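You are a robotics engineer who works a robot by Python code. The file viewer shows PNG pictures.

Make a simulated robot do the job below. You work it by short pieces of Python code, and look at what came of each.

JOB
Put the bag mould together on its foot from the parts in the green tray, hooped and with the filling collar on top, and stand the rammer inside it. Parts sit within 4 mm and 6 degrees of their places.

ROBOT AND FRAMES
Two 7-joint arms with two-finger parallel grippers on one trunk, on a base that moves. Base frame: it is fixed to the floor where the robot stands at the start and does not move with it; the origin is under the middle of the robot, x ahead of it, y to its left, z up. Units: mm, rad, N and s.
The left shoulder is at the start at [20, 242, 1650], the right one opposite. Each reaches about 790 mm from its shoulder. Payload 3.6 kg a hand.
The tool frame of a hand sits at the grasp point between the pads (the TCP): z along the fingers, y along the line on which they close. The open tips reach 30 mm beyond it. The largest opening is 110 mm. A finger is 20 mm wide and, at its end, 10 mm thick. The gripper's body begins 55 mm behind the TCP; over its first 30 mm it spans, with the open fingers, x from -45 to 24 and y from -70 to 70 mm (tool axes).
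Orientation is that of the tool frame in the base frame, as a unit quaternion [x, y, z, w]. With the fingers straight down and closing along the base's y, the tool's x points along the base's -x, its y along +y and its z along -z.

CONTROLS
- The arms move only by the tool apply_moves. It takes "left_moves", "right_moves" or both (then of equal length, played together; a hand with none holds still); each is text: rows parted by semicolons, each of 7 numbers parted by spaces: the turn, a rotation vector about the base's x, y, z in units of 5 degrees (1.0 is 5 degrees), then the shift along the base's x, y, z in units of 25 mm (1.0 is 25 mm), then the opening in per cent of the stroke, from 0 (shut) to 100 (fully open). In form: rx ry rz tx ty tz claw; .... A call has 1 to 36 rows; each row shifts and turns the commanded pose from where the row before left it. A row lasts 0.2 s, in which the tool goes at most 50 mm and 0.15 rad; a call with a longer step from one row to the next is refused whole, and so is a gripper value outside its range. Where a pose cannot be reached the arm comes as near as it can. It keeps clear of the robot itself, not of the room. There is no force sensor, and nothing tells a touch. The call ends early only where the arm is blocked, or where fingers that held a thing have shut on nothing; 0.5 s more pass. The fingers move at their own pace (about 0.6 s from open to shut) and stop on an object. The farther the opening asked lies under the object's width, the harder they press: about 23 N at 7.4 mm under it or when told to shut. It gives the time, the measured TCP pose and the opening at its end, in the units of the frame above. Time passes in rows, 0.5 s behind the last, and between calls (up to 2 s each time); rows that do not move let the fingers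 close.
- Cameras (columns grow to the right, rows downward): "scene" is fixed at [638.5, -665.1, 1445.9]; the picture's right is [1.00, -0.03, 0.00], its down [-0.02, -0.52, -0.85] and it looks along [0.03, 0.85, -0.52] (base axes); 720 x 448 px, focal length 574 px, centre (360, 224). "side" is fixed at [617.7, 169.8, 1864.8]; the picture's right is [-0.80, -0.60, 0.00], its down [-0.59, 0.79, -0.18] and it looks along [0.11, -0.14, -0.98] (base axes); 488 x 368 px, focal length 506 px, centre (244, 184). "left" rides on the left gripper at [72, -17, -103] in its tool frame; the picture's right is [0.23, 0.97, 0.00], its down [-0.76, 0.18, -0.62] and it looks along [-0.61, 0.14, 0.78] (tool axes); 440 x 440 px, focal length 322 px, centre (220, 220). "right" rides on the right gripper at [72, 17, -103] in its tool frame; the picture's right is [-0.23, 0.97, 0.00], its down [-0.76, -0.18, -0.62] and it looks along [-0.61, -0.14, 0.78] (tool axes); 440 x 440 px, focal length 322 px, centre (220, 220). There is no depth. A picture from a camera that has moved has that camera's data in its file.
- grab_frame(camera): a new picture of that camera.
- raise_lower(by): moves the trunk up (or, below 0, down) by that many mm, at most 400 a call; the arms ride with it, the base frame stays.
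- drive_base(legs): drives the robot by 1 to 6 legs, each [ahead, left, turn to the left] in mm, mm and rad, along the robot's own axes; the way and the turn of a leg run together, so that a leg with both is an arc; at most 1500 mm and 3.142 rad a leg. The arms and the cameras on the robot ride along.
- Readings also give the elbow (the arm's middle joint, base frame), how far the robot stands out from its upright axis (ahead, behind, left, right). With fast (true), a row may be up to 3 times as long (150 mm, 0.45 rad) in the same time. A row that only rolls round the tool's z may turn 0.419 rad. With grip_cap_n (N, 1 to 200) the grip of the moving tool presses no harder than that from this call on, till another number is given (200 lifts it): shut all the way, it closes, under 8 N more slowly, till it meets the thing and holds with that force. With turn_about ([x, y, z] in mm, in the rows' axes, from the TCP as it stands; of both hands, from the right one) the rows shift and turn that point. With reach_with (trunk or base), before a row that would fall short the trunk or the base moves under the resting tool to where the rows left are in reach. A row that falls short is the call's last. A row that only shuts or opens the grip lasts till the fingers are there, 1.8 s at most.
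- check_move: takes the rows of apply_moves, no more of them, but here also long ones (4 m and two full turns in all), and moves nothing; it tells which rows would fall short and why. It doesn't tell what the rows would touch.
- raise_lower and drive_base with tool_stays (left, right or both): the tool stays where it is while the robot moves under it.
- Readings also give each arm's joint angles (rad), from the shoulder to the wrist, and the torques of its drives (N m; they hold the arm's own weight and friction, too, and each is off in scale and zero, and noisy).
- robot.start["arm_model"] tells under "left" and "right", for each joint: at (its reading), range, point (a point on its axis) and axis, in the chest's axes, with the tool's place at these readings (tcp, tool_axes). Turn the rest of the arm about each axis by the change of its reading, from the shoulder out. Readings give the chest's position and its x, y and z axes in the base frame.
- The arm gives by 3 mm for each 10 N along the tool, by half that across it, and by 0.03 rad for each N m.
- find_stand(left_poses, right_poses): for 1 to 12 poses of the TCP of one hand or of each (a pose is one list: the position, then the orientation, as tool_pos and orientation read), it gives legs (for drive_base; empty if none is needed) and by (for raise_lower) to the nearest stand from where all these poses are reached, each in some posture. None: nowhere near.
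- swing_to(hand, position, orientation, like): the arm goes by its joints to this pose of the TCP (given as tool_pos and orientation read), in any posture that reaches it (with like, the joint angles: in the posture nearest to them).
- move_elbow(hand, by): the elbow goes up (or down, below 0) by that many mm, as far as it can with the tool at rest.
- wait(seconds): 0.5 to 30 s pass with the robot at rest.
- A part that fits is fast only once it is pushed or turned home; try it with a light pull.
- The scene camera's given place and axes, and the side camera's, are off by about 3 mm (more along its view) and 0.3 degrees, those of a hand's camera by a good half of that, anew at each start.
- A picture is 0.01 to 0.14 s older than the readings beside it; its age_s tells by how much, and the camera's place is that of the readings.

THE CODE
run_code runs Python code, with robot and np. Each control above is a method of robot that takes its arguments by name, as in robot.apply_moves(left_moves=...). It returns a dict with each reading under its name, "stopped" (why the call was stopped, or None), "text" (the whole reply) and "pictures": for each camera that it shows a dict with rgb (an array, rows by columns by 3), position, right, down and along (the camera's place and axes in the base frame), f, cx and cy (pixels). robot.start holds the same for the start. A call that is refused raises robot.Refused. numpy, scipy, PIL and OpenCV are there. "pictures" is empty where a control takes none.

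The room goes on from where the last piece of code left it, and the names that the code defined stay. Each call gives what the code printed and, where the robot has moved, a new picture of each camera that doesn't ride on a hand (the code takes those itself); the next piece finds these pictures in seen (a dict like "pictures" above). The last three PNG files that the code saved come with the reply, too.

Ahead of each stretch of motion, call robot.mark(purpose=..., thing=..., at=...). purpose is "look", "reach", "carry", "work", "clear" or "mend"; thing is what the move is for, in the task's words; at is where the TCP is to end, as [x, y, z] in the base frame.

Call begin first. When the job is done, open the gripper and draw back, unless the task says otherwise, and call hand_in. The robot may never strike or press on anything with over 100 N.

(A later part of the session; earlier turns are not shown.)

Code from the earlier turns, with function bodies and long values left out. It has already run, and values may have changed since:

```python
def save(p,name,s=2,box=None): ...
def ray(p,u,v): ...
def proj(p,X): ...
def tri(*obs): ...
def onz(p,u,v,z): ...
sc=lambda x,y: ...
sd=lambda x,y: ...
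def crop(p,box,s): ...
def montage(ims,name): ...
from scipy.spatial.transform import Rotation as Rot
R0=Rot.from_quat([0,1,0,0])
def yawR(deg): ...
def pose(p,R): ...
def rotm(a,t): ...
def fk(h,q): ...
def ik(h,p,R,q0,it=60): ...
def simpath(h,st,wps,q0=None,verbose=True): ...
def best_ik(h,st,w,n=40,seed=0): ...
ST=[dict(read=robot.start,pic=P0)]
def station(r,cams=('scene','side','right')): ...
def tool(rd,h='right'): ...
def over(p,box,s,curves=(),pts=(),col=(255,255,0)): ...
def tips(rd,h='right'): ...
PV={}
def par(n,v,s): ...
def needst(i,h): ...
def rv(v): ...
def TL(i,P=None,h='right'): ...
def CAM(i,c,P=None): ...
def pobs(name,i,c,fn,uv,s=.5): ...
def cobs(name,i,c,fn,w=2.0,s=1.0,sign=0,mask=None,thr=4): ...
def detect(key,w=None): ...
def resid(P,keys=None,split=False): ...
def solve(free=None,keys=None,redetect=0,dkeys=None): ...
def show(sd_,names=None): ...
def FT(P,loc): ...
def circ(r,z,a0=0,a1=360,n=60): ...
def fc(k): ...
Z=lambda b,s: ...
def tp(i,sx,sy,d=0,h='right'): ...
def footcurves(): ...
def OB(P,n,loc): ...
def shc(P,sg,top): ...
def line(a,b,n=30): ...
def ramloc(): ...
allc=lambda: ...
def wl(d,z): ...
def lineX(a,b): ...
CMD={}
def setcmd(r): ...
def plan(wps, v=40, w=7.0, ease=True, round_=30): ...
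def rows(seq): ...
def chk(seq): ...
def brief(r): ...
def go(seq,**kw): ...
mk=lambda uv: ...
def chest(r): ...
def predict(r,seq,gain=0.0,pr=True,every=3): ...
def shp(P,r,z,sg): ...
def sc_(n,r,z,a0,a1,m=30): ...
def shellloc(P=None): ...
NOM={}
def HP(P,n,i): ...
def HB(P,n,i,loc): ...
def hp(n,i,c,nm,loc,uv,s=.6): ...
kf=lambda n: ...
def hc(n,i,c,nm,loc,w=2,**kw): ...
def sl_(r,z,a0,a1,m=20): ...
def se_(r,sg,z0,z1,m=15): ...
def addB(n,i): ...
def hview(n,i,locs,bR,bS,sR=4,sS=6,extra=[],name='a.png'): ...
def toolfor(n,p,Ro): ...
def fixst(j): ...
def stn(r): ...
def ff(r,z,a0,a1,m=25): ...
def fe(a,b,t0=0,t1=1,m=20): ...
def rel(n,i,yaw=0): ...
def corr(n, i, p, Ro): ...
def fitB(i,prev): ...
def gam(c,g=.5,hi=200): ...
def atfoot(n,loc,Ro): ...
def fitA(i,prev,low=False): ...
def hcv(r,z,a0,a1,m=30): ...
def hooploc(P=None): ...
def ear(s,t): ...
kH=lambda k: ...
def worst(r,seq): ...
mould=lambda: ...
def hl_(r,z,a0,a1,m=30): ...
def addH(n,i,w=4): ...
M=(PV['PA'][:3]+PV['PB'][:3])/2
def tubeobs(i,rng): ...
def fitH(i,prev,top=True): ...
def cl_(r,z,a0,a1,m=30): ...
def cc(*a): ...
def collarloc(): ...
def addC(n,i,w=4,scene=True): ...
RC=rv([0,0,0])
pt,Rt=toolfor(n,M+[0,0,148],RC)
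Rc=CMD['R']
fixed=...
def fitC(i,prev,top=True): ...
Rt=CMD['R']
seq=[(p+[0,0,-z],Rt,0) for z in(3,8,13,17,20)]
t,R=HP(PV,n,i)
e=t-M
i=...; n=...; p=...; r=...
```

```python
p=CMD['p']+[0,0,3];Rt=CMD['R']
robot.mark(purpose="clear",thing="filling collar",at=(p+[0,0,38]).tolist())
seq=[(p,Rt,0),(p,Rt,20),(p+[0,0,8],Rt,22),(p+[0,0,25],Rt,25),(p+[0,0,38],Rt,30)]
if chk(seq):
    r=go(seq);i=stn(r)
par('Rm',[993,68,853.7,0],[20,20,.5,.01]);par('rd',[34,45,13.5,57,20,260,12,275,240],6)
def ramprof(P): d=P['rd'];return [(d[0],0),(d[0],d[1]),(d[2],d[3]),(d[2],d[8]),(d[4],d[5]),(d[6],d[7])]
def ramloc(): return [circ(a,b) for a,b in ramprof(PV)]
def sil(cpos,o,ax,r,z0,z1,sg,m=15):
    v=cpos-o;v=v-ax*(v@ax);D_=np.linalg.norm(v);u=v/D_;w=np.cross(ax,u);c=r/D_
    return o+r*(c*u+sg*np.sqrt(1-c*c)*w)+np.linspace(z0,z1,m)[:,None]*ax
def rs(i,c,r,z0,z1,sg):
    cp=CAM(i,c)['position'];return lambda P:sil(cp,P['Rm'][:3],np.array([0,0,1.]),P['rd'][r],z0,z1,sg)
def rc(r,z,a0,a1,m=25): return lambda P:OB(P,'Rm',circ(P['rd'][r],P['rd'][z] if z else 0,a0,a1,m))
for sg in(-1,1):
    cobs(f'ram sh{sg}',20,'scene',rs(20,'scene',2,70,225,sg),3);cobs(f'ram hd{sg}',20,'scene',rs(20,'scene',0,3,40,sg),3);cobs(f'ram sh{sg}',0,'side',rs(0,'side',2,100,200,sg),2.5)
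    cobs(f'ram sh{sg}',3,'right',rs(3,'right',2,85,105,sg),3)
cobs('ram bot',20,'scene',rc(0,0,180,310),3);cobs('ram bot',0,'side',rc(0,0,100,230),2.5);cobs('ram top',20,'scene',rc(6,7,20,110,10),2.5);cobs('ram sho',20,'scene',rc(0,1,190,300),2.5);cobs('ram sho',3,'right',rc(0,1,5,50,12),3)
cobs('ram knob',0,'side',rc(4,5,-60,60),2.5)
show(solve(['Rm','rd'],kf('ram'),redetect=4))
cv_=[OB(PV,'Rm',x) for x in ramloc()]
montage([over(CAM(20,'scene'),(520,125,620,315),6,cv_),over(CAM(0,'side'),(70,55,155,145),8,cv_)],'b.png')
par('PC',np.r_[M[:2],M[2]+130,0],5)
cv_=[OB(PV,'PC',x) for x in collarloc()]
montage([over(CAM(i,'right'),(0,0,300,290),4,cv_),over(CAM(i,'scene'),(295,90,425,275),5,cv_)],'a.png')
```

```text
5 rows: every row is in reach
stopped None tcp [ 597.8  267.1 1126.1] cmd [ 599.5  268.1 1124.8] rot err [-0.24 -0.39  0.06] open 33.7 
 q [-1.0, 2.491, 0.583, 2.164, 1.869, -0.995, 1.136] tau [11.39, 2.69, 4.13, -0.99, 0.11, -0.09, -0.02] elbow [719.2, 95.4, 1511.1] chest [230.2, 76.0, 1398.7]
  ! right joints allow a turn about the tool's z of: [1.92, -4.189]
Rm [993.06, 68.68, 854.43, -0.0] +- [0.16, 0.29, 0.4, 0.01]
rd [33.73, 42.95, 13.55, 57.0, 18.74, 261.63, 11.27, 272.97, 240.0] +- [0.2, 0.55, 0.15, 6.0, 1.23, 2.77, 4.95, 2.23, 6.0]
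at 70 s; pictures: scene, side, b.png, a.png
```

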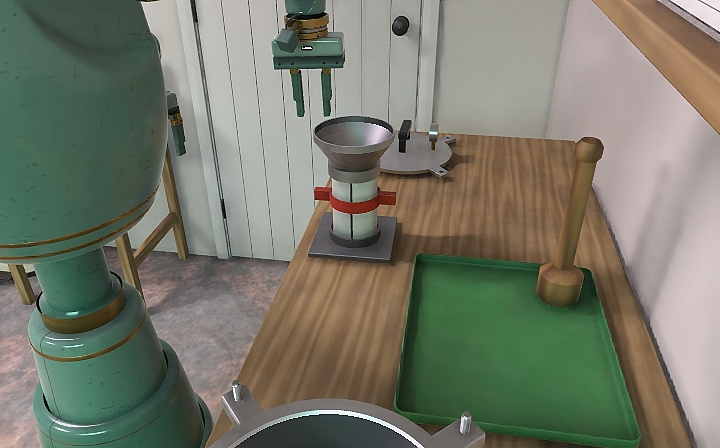

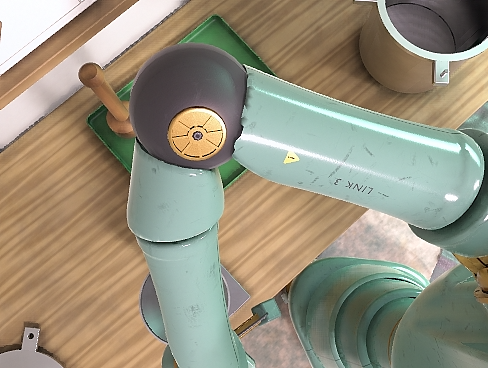

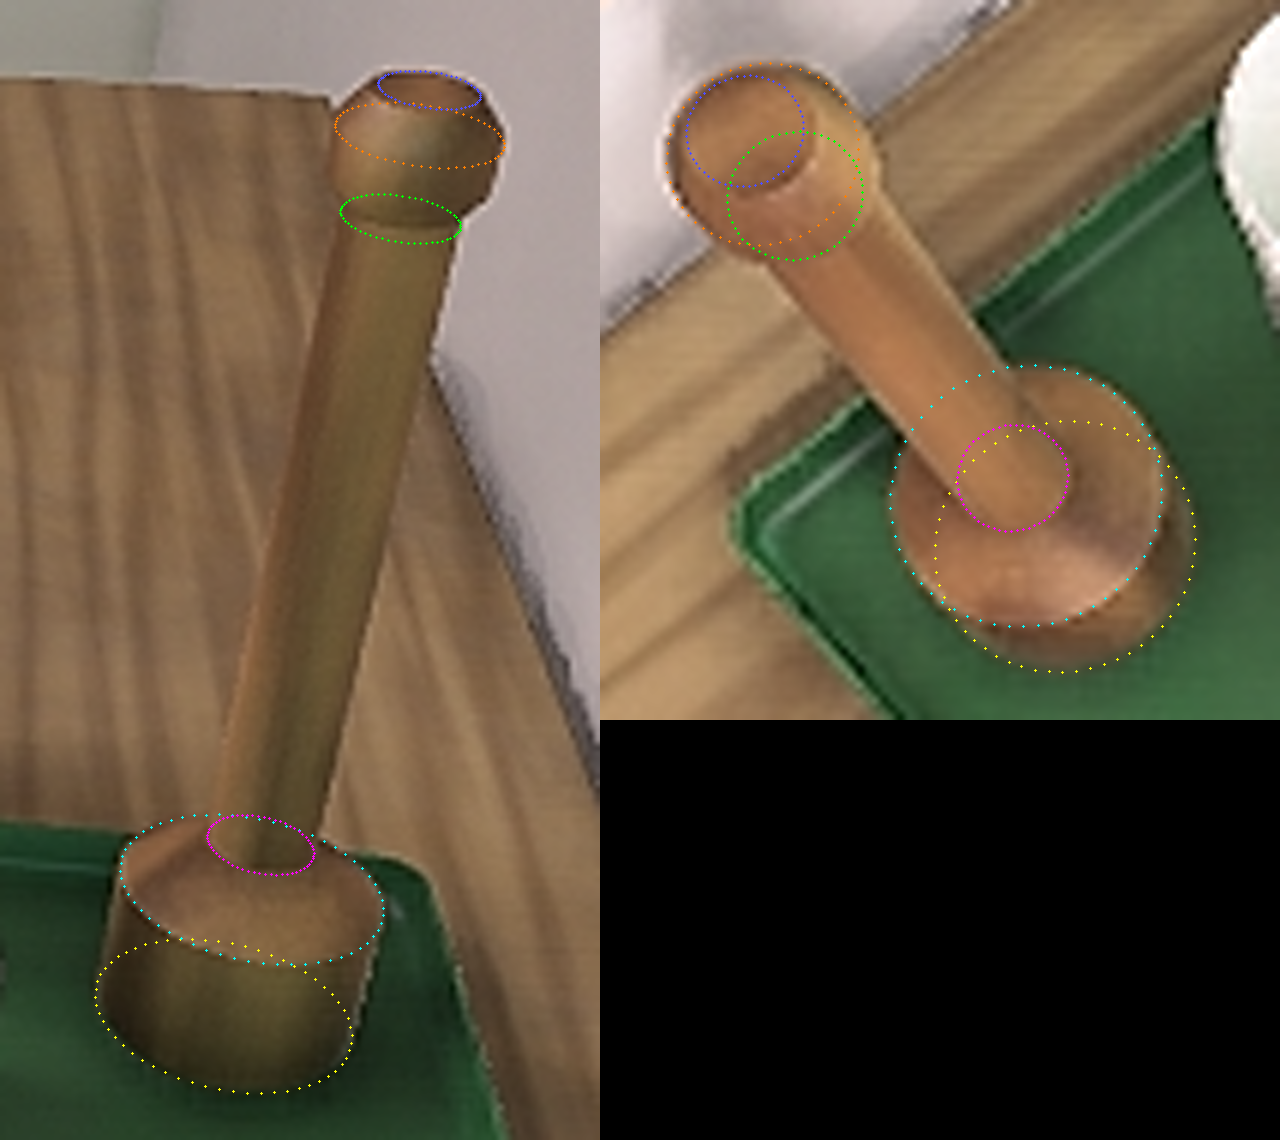

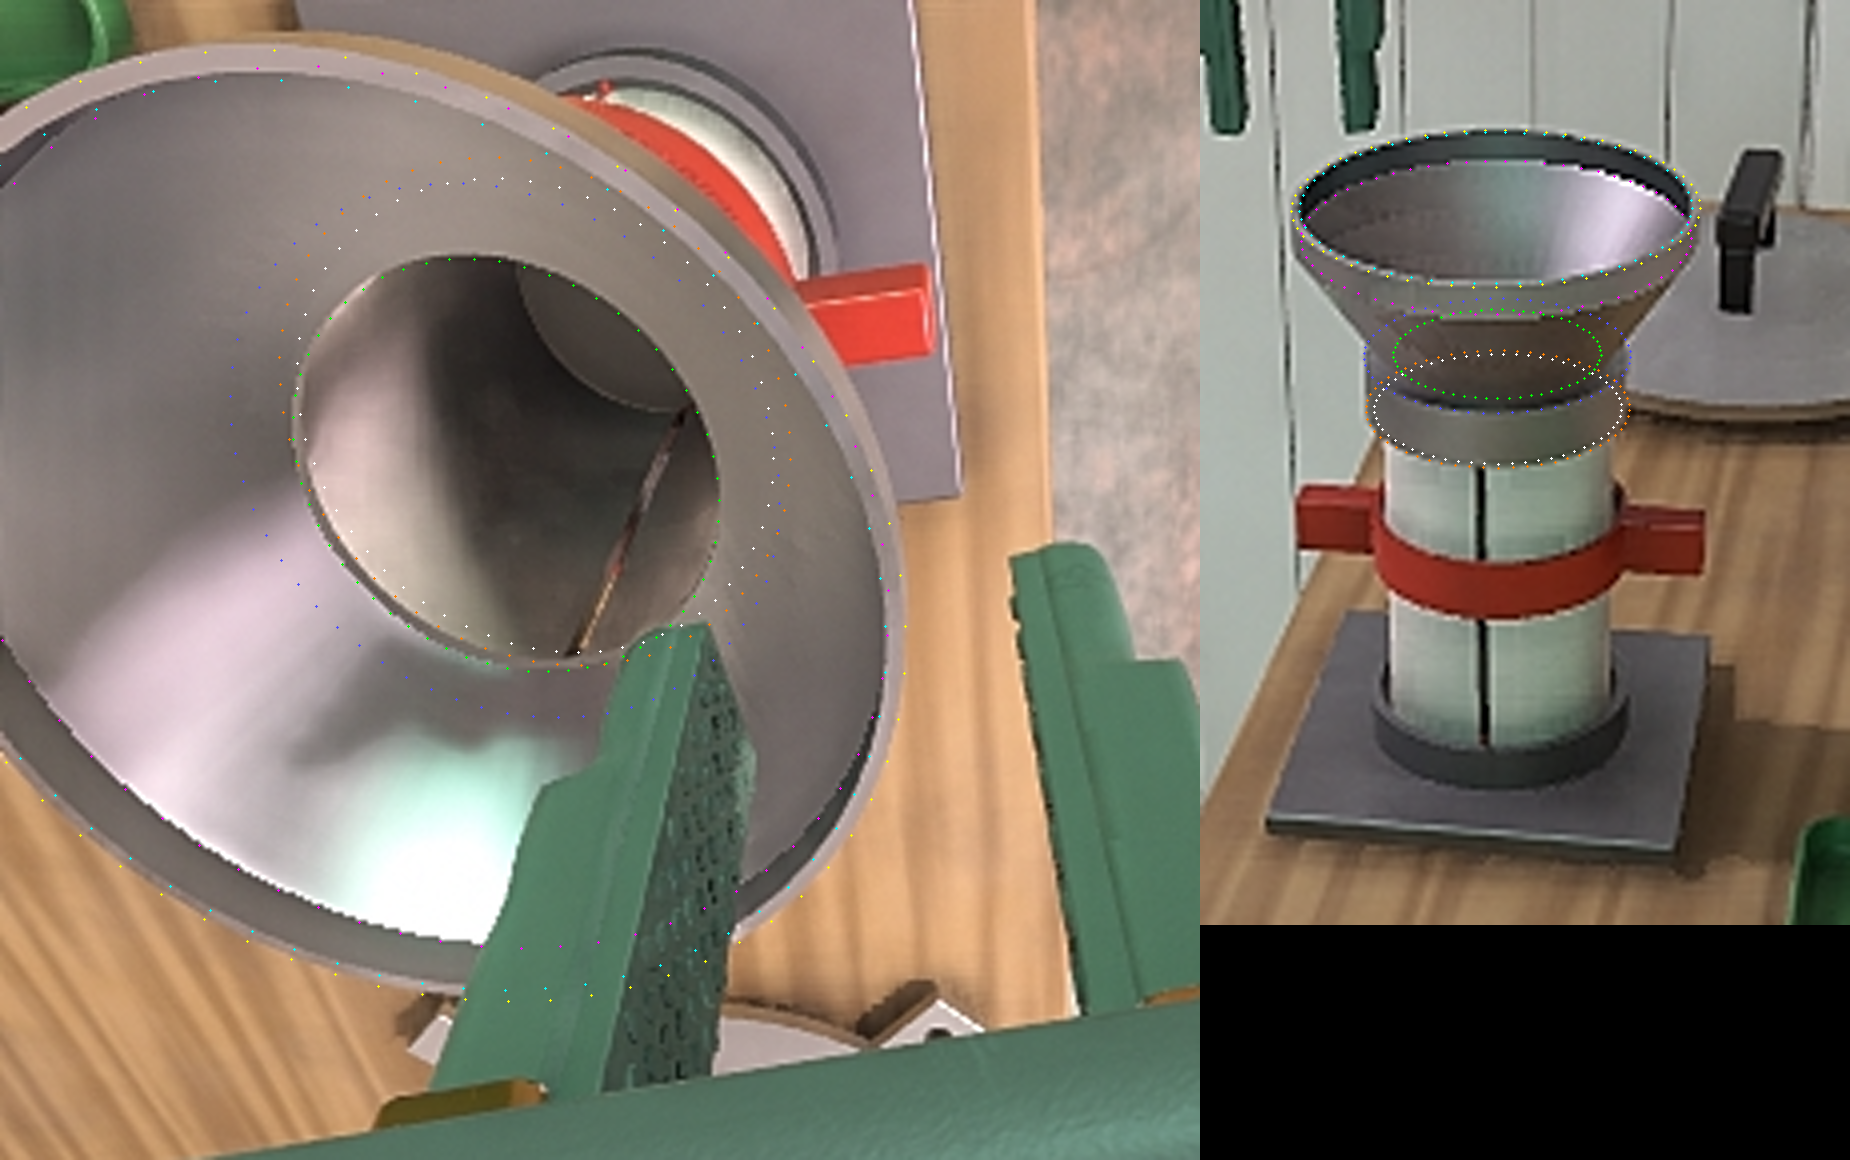

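```python
par('PC',np.r_[M[:2],M[2]+130,0,0],5)
def PCf(P,loc): c=P['PC'];return np.atleast_2d(loc)@rv([c[3],c[4],0]).T+c[:3]
def pc(*a): return lambda P:PCf(P,cl_(*a)(P))
i=29
cobs('PCout',i,'right',pc(0,2,185,295),4,sign=1);cobs('PCin',i,'right',pc(1,2,130,295,40),4,sign=-1);cobs('PClip',i,'right',pc(1,3,25,85),3,sign=1);cobs('PCthr',i,'right',pc(4,5,170,300,30),3)
cobs('PCout',i,'scene',pc(0,2,-10,190,40),2);cobs('PClip',i,'scene',pc(1,3,20,160),2,sign=1);cobs('PCbot',i,'scene',pc(6,0,215,325),2)
cobs('e14',i,'right',fe('c1','c4',.1,.35,10),5);cobs('e34',i,'right',fe('c3','c4',.9,.97,8),5);cobs('Rin',i,'right',ff(2,3,200,265,20),3,sign=-1)
show(solve(['PC','n_right29'],lambda k:k[1]==29,redetect=3))
def sideR(psi,al=35): return Rot.from_euler('z',psi,degrees=True)*Rot.from_euler('y',-(90-al),degrees=True)*R0
print(np.round(sideR(0).as_matrix(),2))
Rm=PV['Rm'];G=np.r_[Rm[:2],1071]
for psi,psi2 in[(18,105),(25,105),(10,100),(18,120)]:
    u=np.array([np.cos(np.radians(psi)),np.sin(np.radians(psi)),0])
    w1=[([690,160,1128],sideR(62,70),45),(G-115*u+[0,0,25],sideR(psi+4,38),60),(G-52*u+[0,0,8],sideR(psi),60)]
    T=np.r_[M[:2],1090]
    w2=[(G,sideR(psi),60),(G+[0,0,35],sideR(psi),60),([860,120,1140],sideR(psi+20),60),([760,200,1305],sideR(psi2-25),60),(T+[0,0,222],sideR(psi2),60),(T,sideR(psi2),60),(T-70*sideR(psi2).as_matrix()[:,2],sideR(psi2),60)]
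    seq=plan(w1+w2,v=65,w=12,ease=False);print(psi,psi2);worst(r,seq);chk(seq)
```

```text
PC [666.0, 257.2, 992.91, -0.0, 0.07] +- [0.33, 0.36, 0.28, 0.17, 0.19]
n_right29 [-0.02, 0.02, 0.28, -0.01, -0.01, 0.0] +- [0.31, 0.33, 0.33, 0.05, 0.05, 0.06]
[[-0.57  0.    0.82]
 [ 0.    1.    0.  ]
 [-0.82  0.   -0.57]]
18 105
worst shelf room [108, 106, 118, 126, 128, 125, 118, 100, 83, 94, 119, 129, 146, 155, 155, 142, 127, 122, 117, 109, 106, 116]
22 rows: every row is in reach
25 105
worst shelf room [108, 106, 120, 130, 132, 125, 104, 84, 79, 102, 126, 141, 148, 154, 143, 128, 122, 117, 109, 106, 116]
21 rows: every row is in reach
10 100
worst shelf room [108, 106, 116, 122, 124, 122, 118, 112, 96, 88, 108, 119, 130, 145, 156, 153, 141, 127, 123, 117, 109, 106, 116]
23 rows: every row is in reach
18 120
worst shelf room [108, 106, 118, 126, 128, 125, 118, 98, 83, 97, 121, 130, 142, 136, 126, 118, 128, 122, 117, 113, 108, 105, 112]
23 rows: every row is in reach
at 70 s; pictures: scene, side
```

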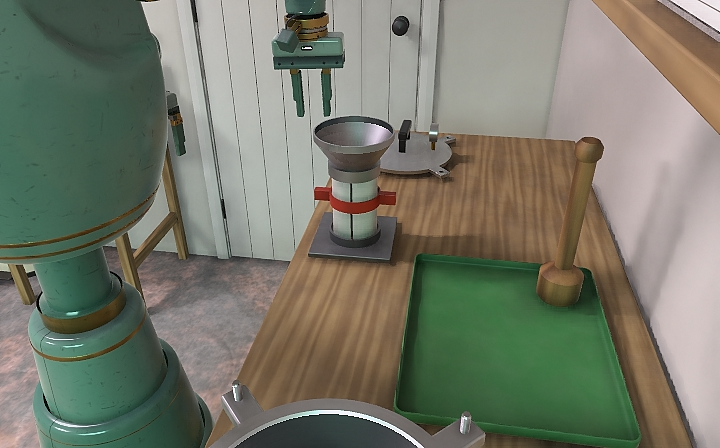

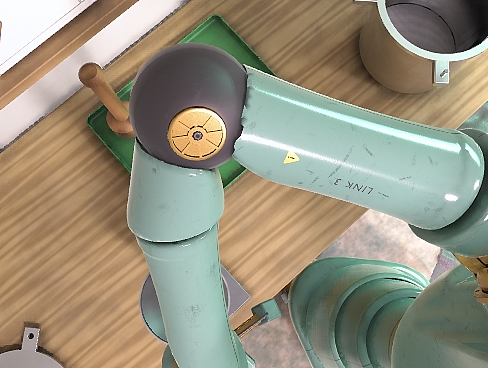

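```python
psi=15;u=np.array([np.cos(np.radians(psi)),np.sin(np.radians(psi)),0])
seq=plan([([700,165,1130],sideR(62,72),45),(G-120*u+[0,0,25],sideR(psi+4,38),55),(G-50*u+[0,0,8],sideR(psi),55)],v=38,w=7.5,round_=35)
worst(r,seq)
robot.mark(purpose="reach",thing="rammer",at=G.tolist())
if chk(seq):
    r=go(seq);i=stn(r);print(i)
    cv_=[OB(PV,'Rm',x) for x in ramloc()]+[rs(i,'right',2,60,240,sg)(PV) for sg in(-1,1)]
    montage([over(CAM(i,'right'),(60,0,380,290),4,cv_),over(CAM(i,'scene'),(470,70,620,315),4,cv_[:6],pts=tips(ST[i]['read']))],'a.png')
```

```text
worst shelf room [123, 112, 105, 106, 113, 119, 123, 126, 127, 125, 123, 118, 114, 106, 102]
15 rows: every row is in reach
stopped None tcp [ 944.6   54.9 1078.6] cmd [ 944.8   55.7 1079. ] rot err [-0.08 -0.   -0.41] open 58.5 
 q [0.325, 1.663, -1.152, 1.866, 0.23, -0.991, 2.464] tau [4.55, 13.28, 4.66, -0.04, -0.48, -0.39, 0.05] elbow [728.7, -164.9, 1404.8] chest [231.3, 77.8, 1400.4]
  ! right joints allow a turn about the tool's z of: [0.524, -6.283]
30
at 74 s; pictures: scene, side, a.png
```

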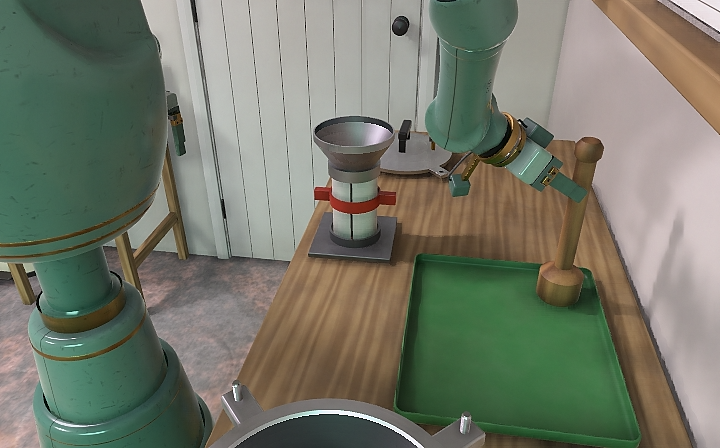

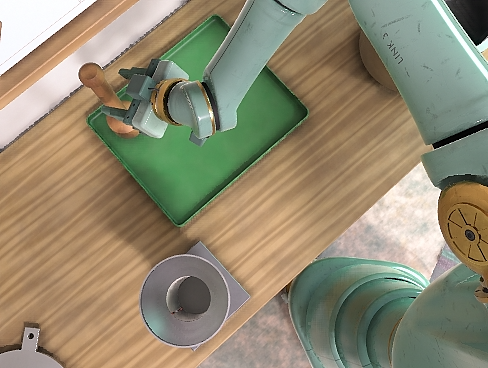

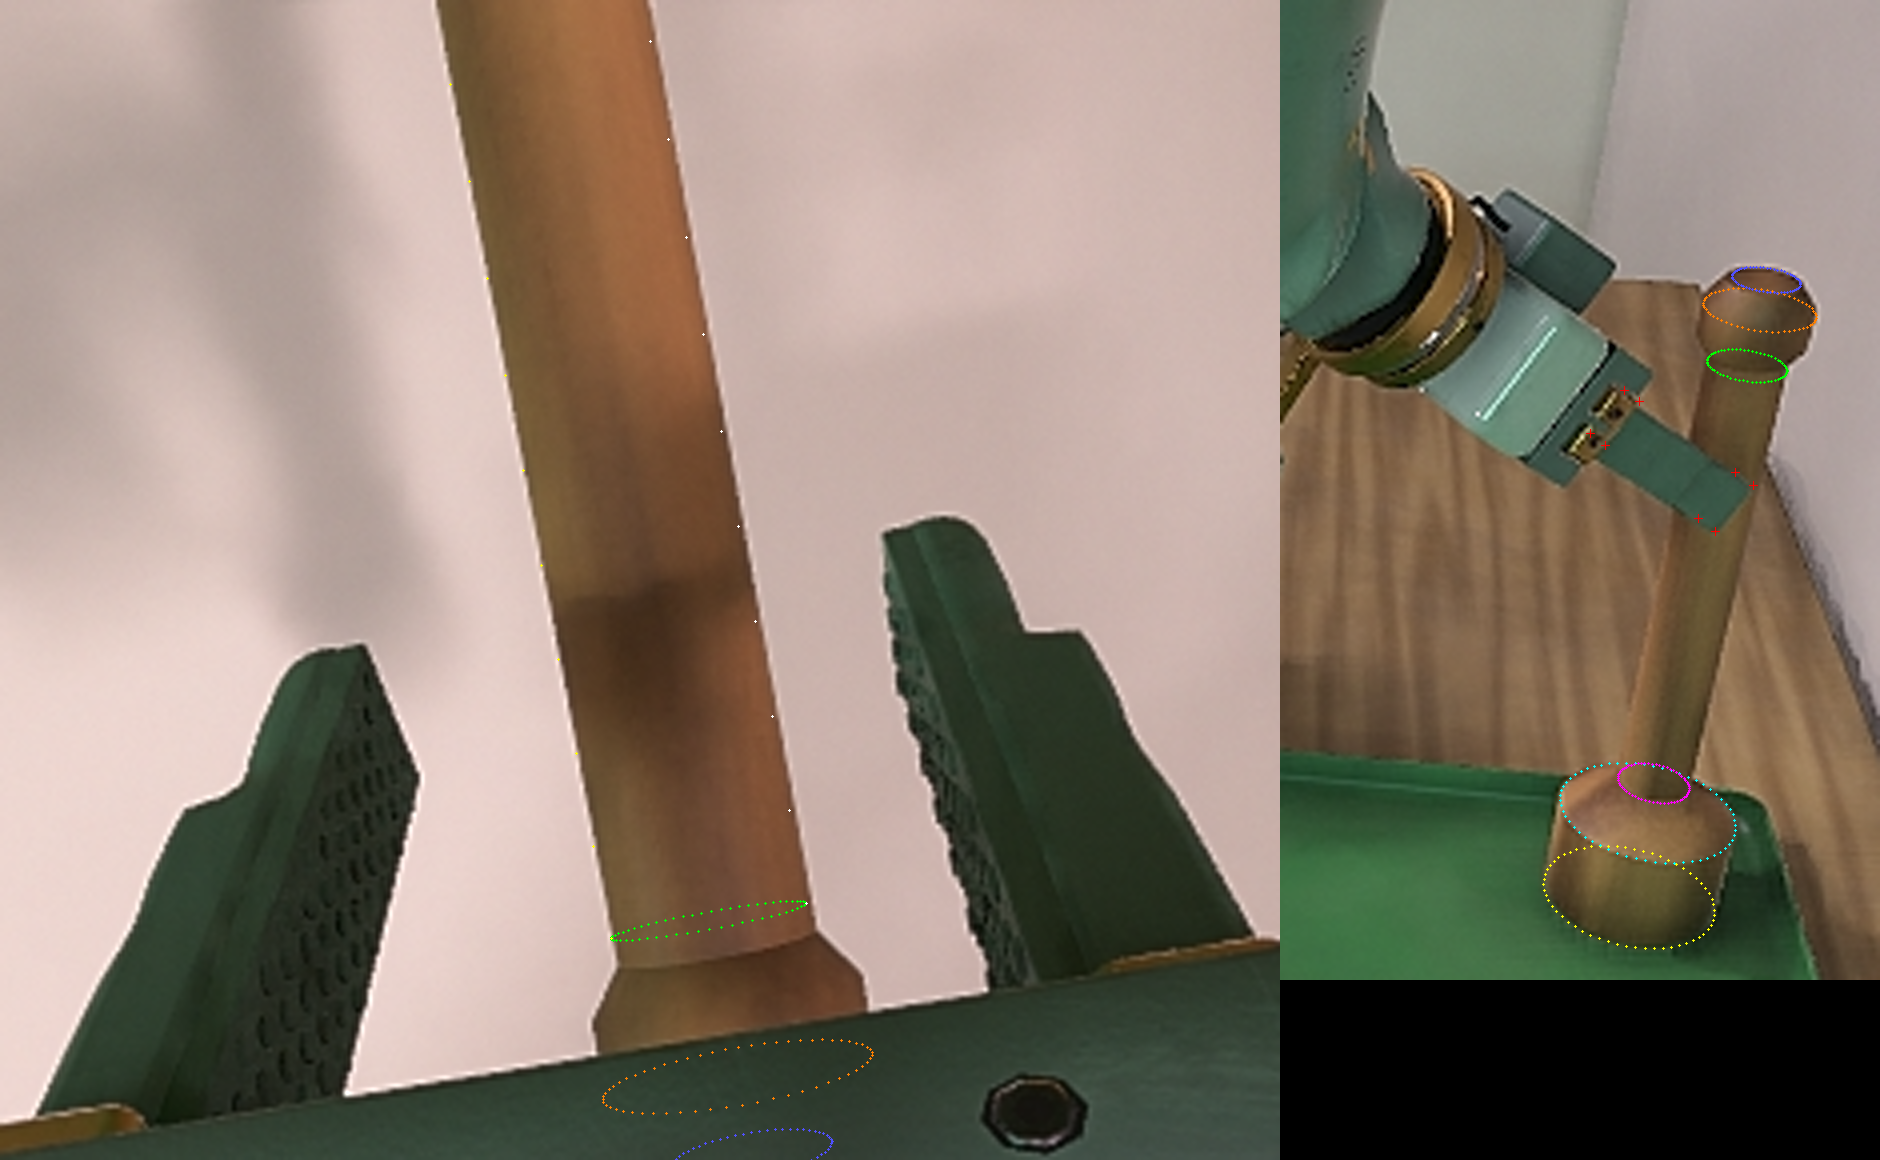

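```python
G=np.r_[Rm[:2]+[0,.5],1075];Rt=sideR(psi)
robot.mark(purpose="reach",thing="rammer",at=G.tolist())
seq=[(G-40*u+[0,0,3],Rt,52),(G-22*u+[0,0,1.5],Rt,48),(G-7*u,Rt,43),(G,Rt,38),(G,Rt,33),(G,Rt,0)]
worst(r,seq)
if chk(seq):
    r=go(seq);i=stn(r)
    PV['rd'][8]=244
    n='gR31';t,R=TL(i);NOM[n]=R.T@rv([0,0,psi]);par(n,np.r_[R.T@(np.r_[Rm[:2],853.7]-t),0,0,0],[3,3,3,2,2,2]);print(PV[n])
    def rview(n,i,bS,bD,extra=[],name='a.png',sS=4,sD=4):
        t,R=HP(PV,n,i);cv_=[HB(PV,n,i,x) for x in ramloc()]+extra
        f=lambda c:cv_+[sil(CAM(i,c)['position'],t,R[:,2],13.6,60,240,sg,30) for sg in(-1,1)]
        montage([over(CAM(i,'right'),(140,0,320,290),3,f('right')),over(CAM(i,'scene'),bS,sS,f('scene')),over(CAM(i,'side'),bD,sD,f('side'))],name)
    rview(n,i,(490,70,640,315),(60,40,200,160))
```

```text
worst shelf room [98, 92, 87, 85, 85, 85]
6 rows: every row is in reach
stopped None tcp [ 993.6   67.8 1074.5] cmd [ 993.1   69.2 1075. ] rot err [ 0.05  0.12 -0.2 ] open 27.6 
 q [0.361, 1.576, -1.084, 1.658, 0.279, -0.836, 2.26] tau [6.14, 13.15, 5.47, -0.74, -0.46, -0.39, 0.04] elbow [737.9, -154.0, 1384.3] chest [231.5, 77.8, 1400.4]
  ! right joints allow a turn about the tool's z of: [0.698, -5.236]
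[181.51393885   0.71042728 126.62794609   0.           0.
   0.        ]
at 76 s; pictures: scene, side, a.png
```

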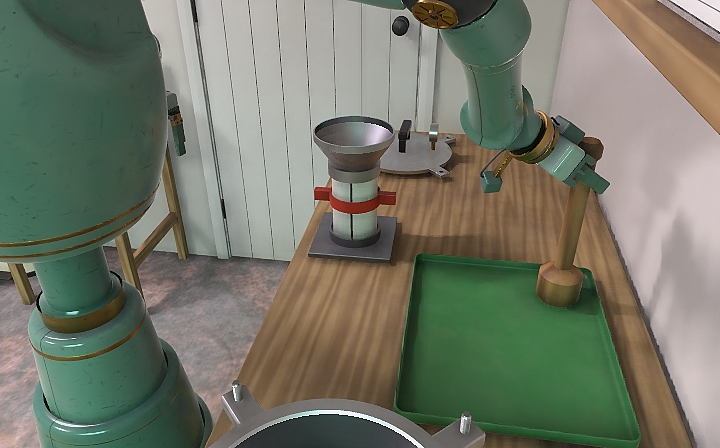

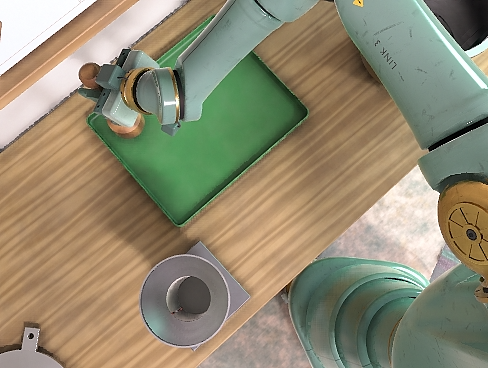

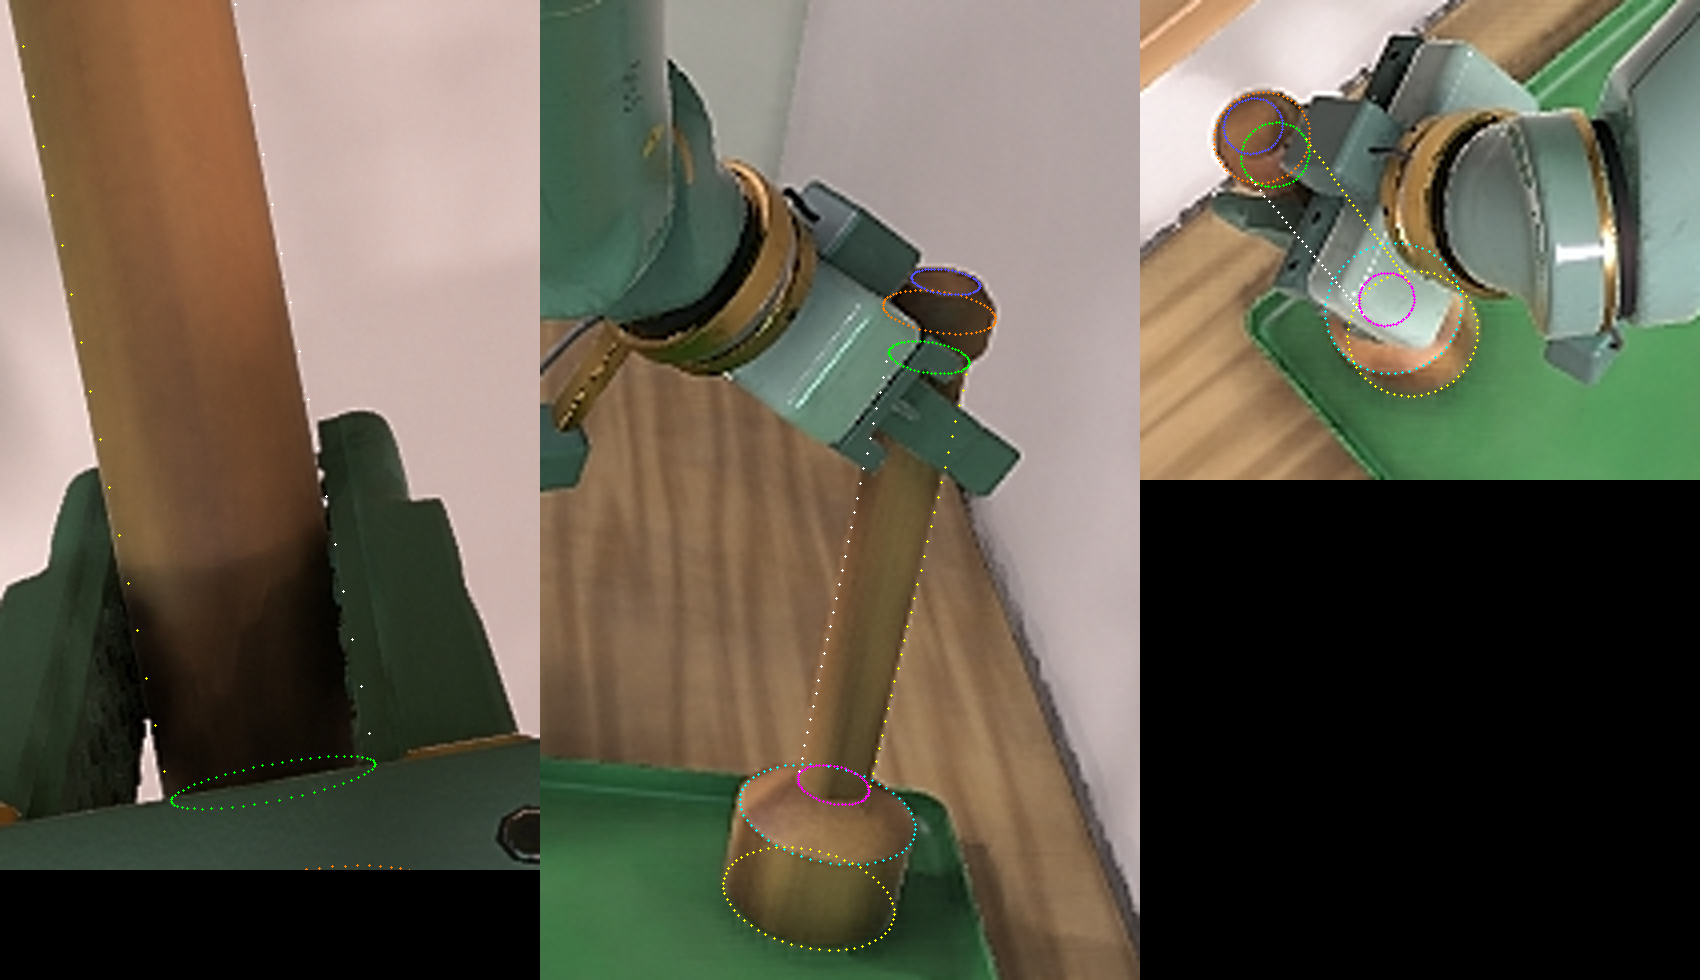

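```python
PV[n][1]=0.1
psi2=105;AX=np.array([666.0,257.5])
pt,Rt=toolfor(n,np.r_[AX,872.6],rv([0,0,psi2]));print(pt,(Rt*sideR(psi2).inv()).as_rotvec(degrees=True))
seq=plan([(G+[-2,0,26],sideR(psi),0),([900,80,1115],sideR(25),0),([815,120,1200],sideR(50),0),([765,165,1310],sideR(78),0),(pt+[10,-10,222],Rt,0),(pt+[0,0,202],Rt,0)],v=28,w=6,round_=28)
worst(r,seq)
print([(round(s[0][2]-221),round(np.linalg.norm(s[0][:2]-AX))) for s in seq])
robot.mark(purpose="carry",thing="rammer",at=pt.tolist())
if chk(seq):
    r=go(seq);i=stn(r)
    n=f'gR{i}';NOM[n]=NOM['gR31'];par(n,PV['gR31'],[3,3,3,2,2,2])
    rview(n,i,(280,0,430,245),(100,228,240,368),extra=[PCf(PV,collarloc()[0])])
```

```text
[ 666.01645743  257.94940112 1093.92303789] [-0.01575421  0.00500973 -0.17122871]
worst shelf room [83, 86, 94, 106, 117, 122, 129, 138, 147, 158, 162, 159, 155, 152, 153, 158, 149, 138, 128, 124, 122]
[(864, 377), (876, 367), (885, 347), (889, 323), (895, 300), (908, 279), (926, 259), (945, 239), (963, 220), (983, 202), (1005, 187), (1028, 173), (1051, 159), (1073, 144), (1087, 124), (1091, 99), (1092, 73), (1093, 46), (1090, 21), (1083, 5), (1075, 0)]
21 rows: every row is in reach
stopped None tcp [ 665.   257.8 1298.6] cmd [ 666.   257.9 1295.9] rot err [ 0.03  0.12 -0.29] open 27.6 
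 q [0.14, 2.072, -0.38, 2.354, -0.517, 0.194, 2.124] tau [6.35, 8.9, 5.73, -2.1, 0.13, -0.54, 0.0] elbow [702.8, -148.8, 1543.8] chest [231.4, 77.7, 1400.2]
  ! right joints allow a turn about the tool's z of: [2.618, -5.76]
at 81 s; pictures: scene, side, a.png
```

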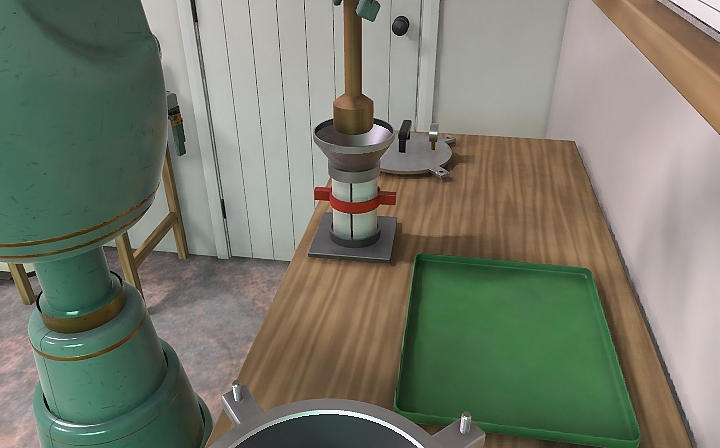

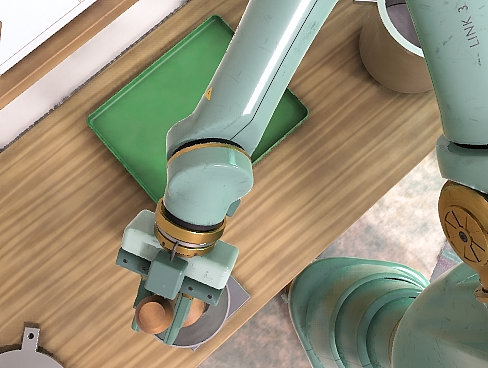

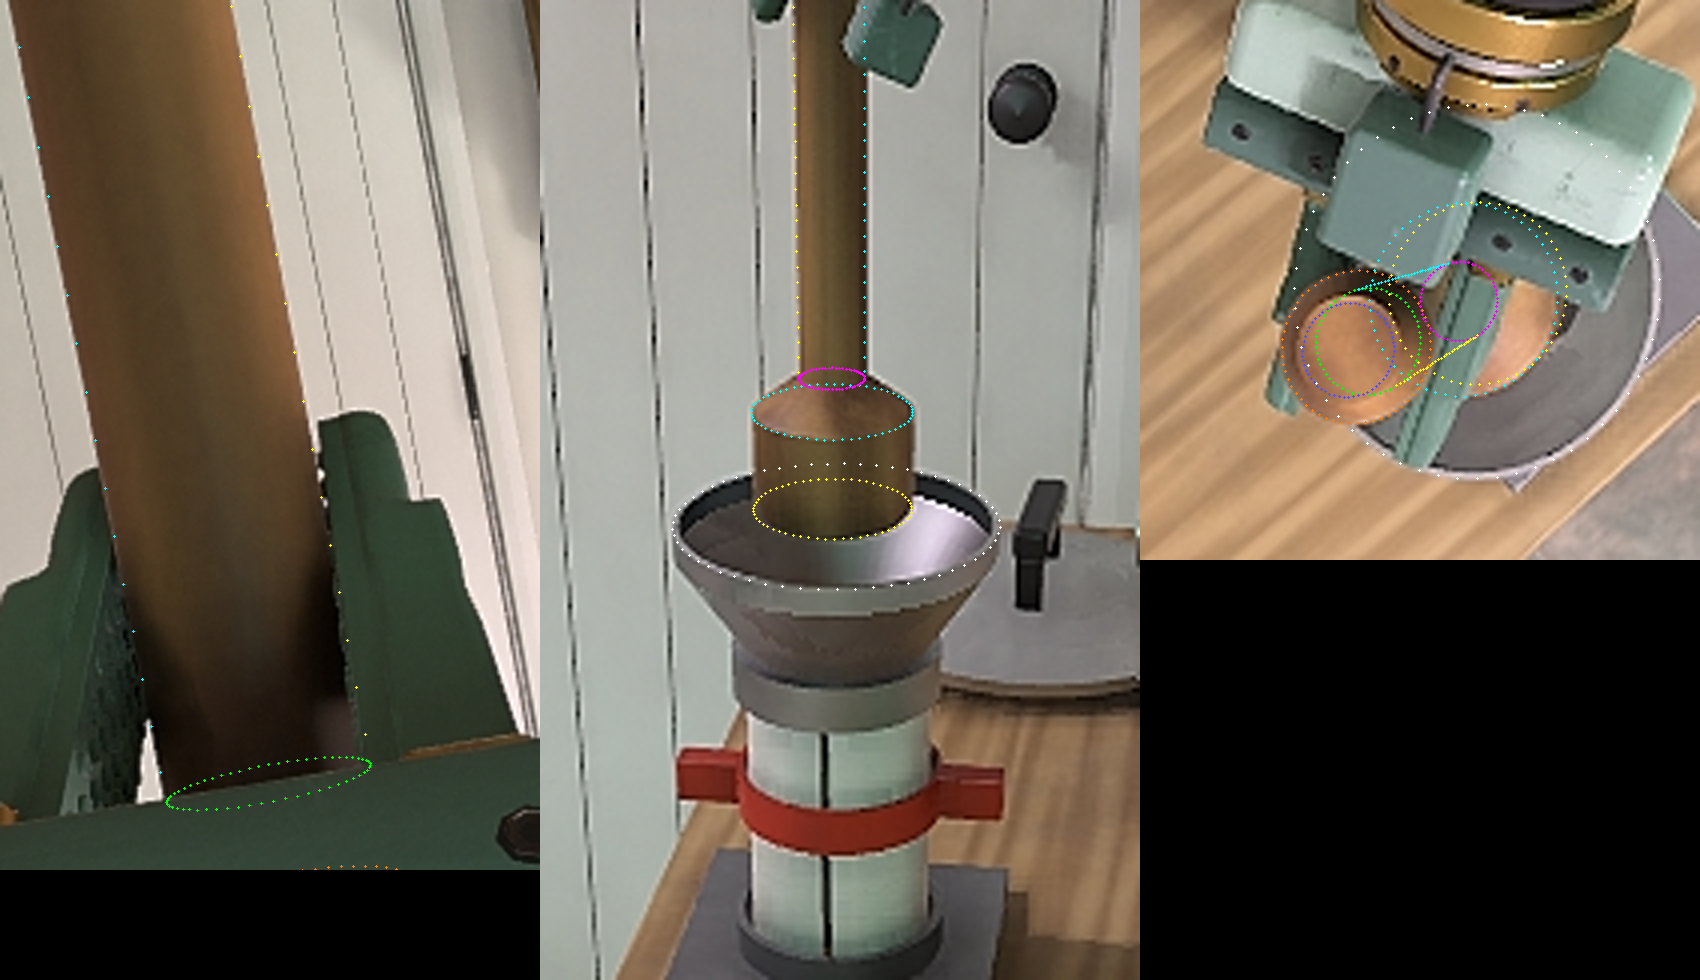

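```python
def hs(n,i,c,r,z0,z1,sg):
    cp=CAM(i,c)['position']
    def f(P):
        t,R=HP(P,n,i);return sil(cp,t,R[:,2],P['rd'][r]+(.25 if c=='right' else 0),z0,z1,sg)
    return f
def fitR(i,prev):
    n=f'gR{i}';NOM[n]=NOM['gR31'];par(n,PV[prev],[2,2,2,.7,.7,.7]);z=HP(PV,n,i)[0][2]
    for sg in(-1,1):
        cobs(f'{n}sh{sg}',i,'scene',hs(n,i,'scene',2,max(65,1105-z),max(170,1125-z),sg),2.5);cobs(f'{n}sh{sg}',i,'right',hs(n,i,'right',2,150,195,sg),3)
        if z>1060: cobs(f'{n}hd{sg}',i,'scene',hs(n,i,'scene',0,20,40,sg),2.5)
    if z>1060: hc(n,i,'scene','bot',lambda P:circ(P['rd'][0],0,100,230,20),2)
    if z>1018: hc(n,i,'scene','sho',lambda P:circ(P['rd'][0],P['rd'][1],100,230,20),2)
    hc(n,i,'side','knob',lambda P:circ(19.3,P['rd'][5],-60,20,15),2.5)
    if z>1000: hc(n,i,'side','sho',lambda P:circ(P['rd'][0],P['rd'][1],40,110,15),2.5)
    show(solve([n,f'n_right{i}'],lambda k:k[1]==i,redetect=3));t,R=HP(PV,n,i);print('head',np.round(t-np.r_[AX,872.6],2),'lean',np.round(np.degrees(R[:2,2]),2),'tcp',np.round(TL(i)[0],1))
    rview(n,i,(280,0,430,245),(100,228,240,368),extra=[PCf(PV,collarloc()[0])]);return n
n=fitR(i,'gR31')
t,R=HP(PV,n,i);e=t[:2]-AX
if np.linalg.norm(e)<5:
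    p=CMD['p']-np.r_[e*.7,0];Rt=CMD['R'];dz=t[2]-1025
    seq=[(p+[0,0,-dz*k],Rt,0) for k in(.1,.3,.55,.78,.93,1)]
    if chk(seq+[(p+[0,0,-dz-z],Rt,0) for z in range(15,165,15)]):
        r=go(seq);i=stn(r);n=fitR(i,n)
```

```text
gR32 [181.11, -0.19, 127.03, 0.03, -0.12, -0.05] +- [0.64, 0.48, 0.96, 0.58, 0.23, 0.42]
n_right32 [0.37, -0.17, 0.01, 0.0, -0.01, 0.0] +- [0.3, 0.46, 0.53, 0.06, 0.06, 0.06]
head [ -0.89   0.43 204.38] lean [ 0.08 -0.19] tcp [ 665.4  257.6 1298.2]
16 rows: every row is in reach
stopped None tcp [ 666.5  257.2 1244.7] cmd [ 666.6  257.6 1243.9] rot err [-0.05  0.19 -0.25] open 27.6 
 q [-0.01, 1.972, -0.391, 2.34, -0.55, 0.077, 2.065] tau [7.29, 9.35, 5.41, -0.43, 0.02, -0.33, -0.02] elbow [722.6, -136.4, 1511.0] chest [231.3, 77.8, 1400.2]
  ! right joints allow a turn about the tool's z of: [2.967, -5.76]
gR33 [179.98, 0.04, 127.0, -0.02, -0.22, 0.01] +- [0.68, 0.54, 0.94, 0.58, 0.23, 0.43]
n_right33 [-0.36, -0.06, 0.07, 0.0, 0.01, 0.0] +- [0.29, 0.46, 0.53, 0.06, 0.06, 0.06]
head [ -0.44  -0.8  151.35] lean [ 0.19 -0.11] tcp [ 666.3  256.4 1244.2]
at 82 s; pictures: scene, side, a.png
```

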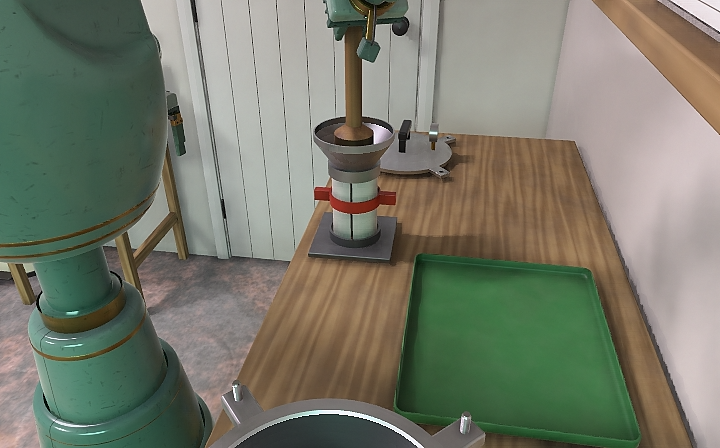

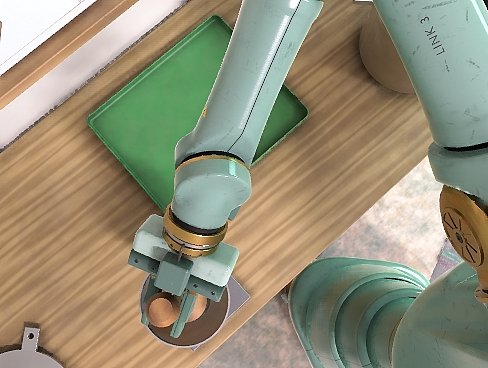

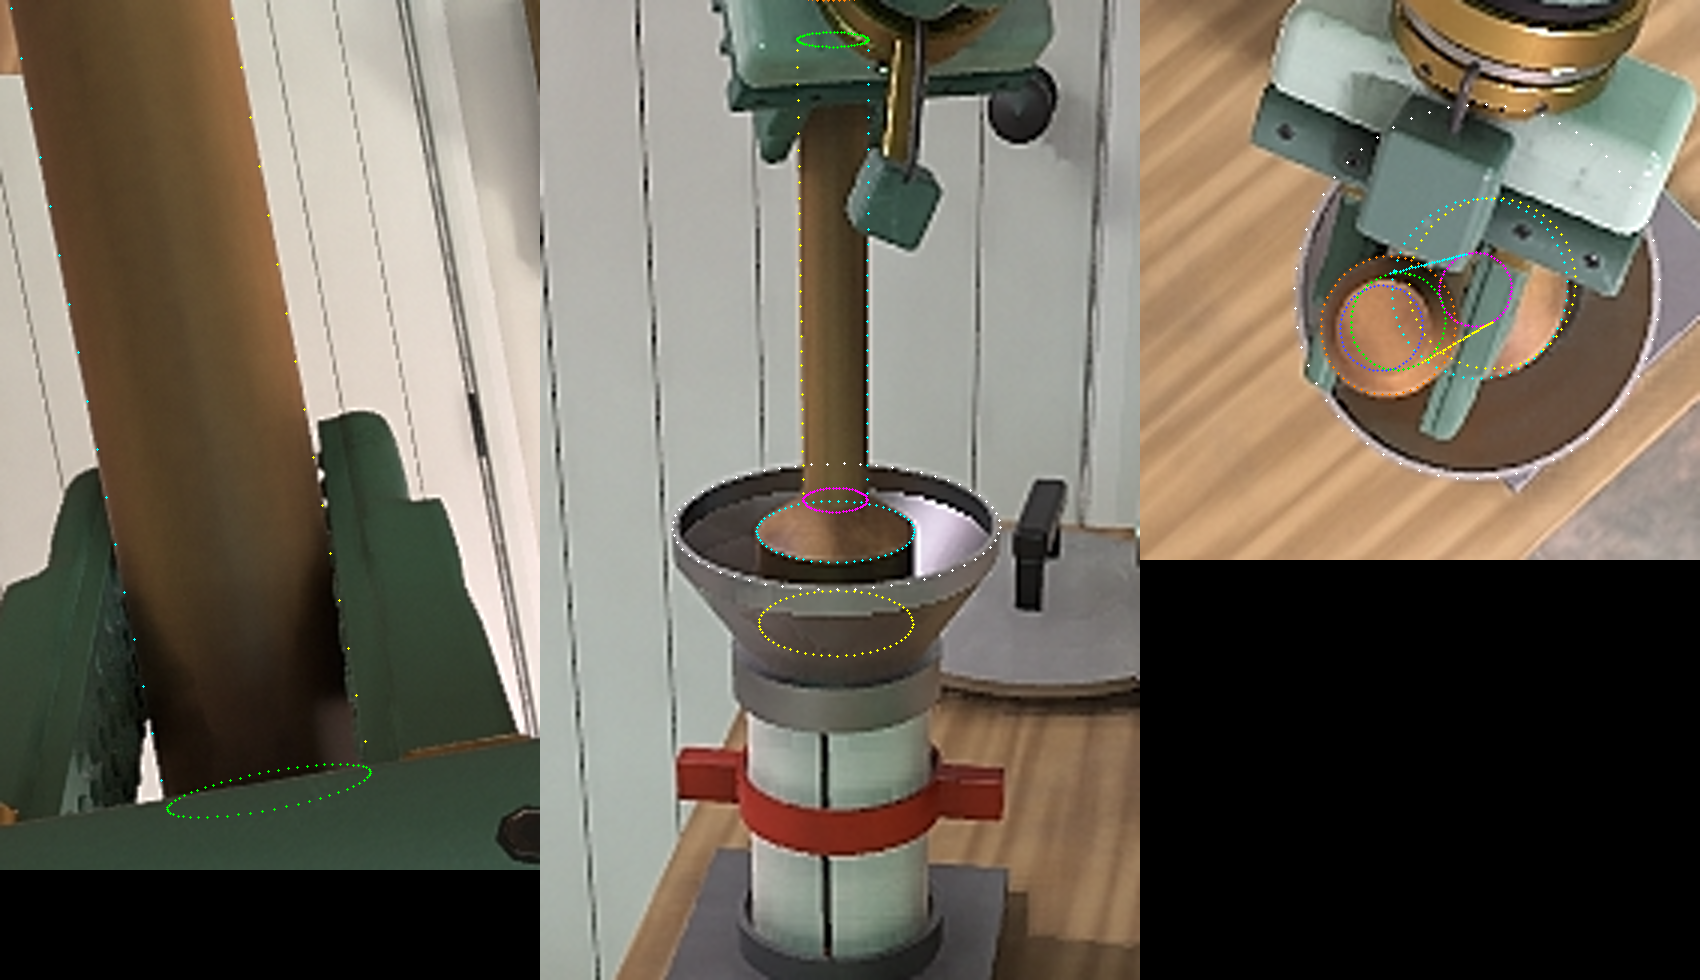

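```python
p=CMD['p']+[.2,.5,0];Rt=CMD['R']
seq=[(p+[0,0,-z],Rt,0) for z in(4,9,15,22,32,44,57,70,83,96,109,121,131,138,141)]
if chk(seq):
    r=go(seq);i=stn(r)
    n2=f'gR{i}';NOM[n2]=NOM['gR31'];par(n2,PV['gR32'],1);t,R=HP(PV,n2,i);print(np.round(t-np.r_[AX,872.6],2),np.degrees(R[:2,2]))
    rview(n2,i,(280,20,430,265),(110,228,250,368),extra=[PCf(PV,collarloc()[0])])
```

```text
15 rows: every row is in reach
stopped None tcp [ 666.8  259.7 1106.3] cmd [ 666.8  258.1 1102.9] rot err [-0.15  0.06 -0.22] open 27.6 
 q [-1.185, 1.726, 0.473, 2.142, -0.757, -0.073, 2.002] tau [8.07, 3.98, 5.11, 1.99, 0.09, -0.42, -0.02] elbow [752.6, -112.1, 1396.8] chest [231.4, 77.9, 1400.2]
  ! right joints allow a turn about the tool's z of: [1.047, -6.283]
[ 1.07  1.86 12.74] [-0.02674696 -0.03959677]
at 86 s; pictures: scene, side, a.png
```

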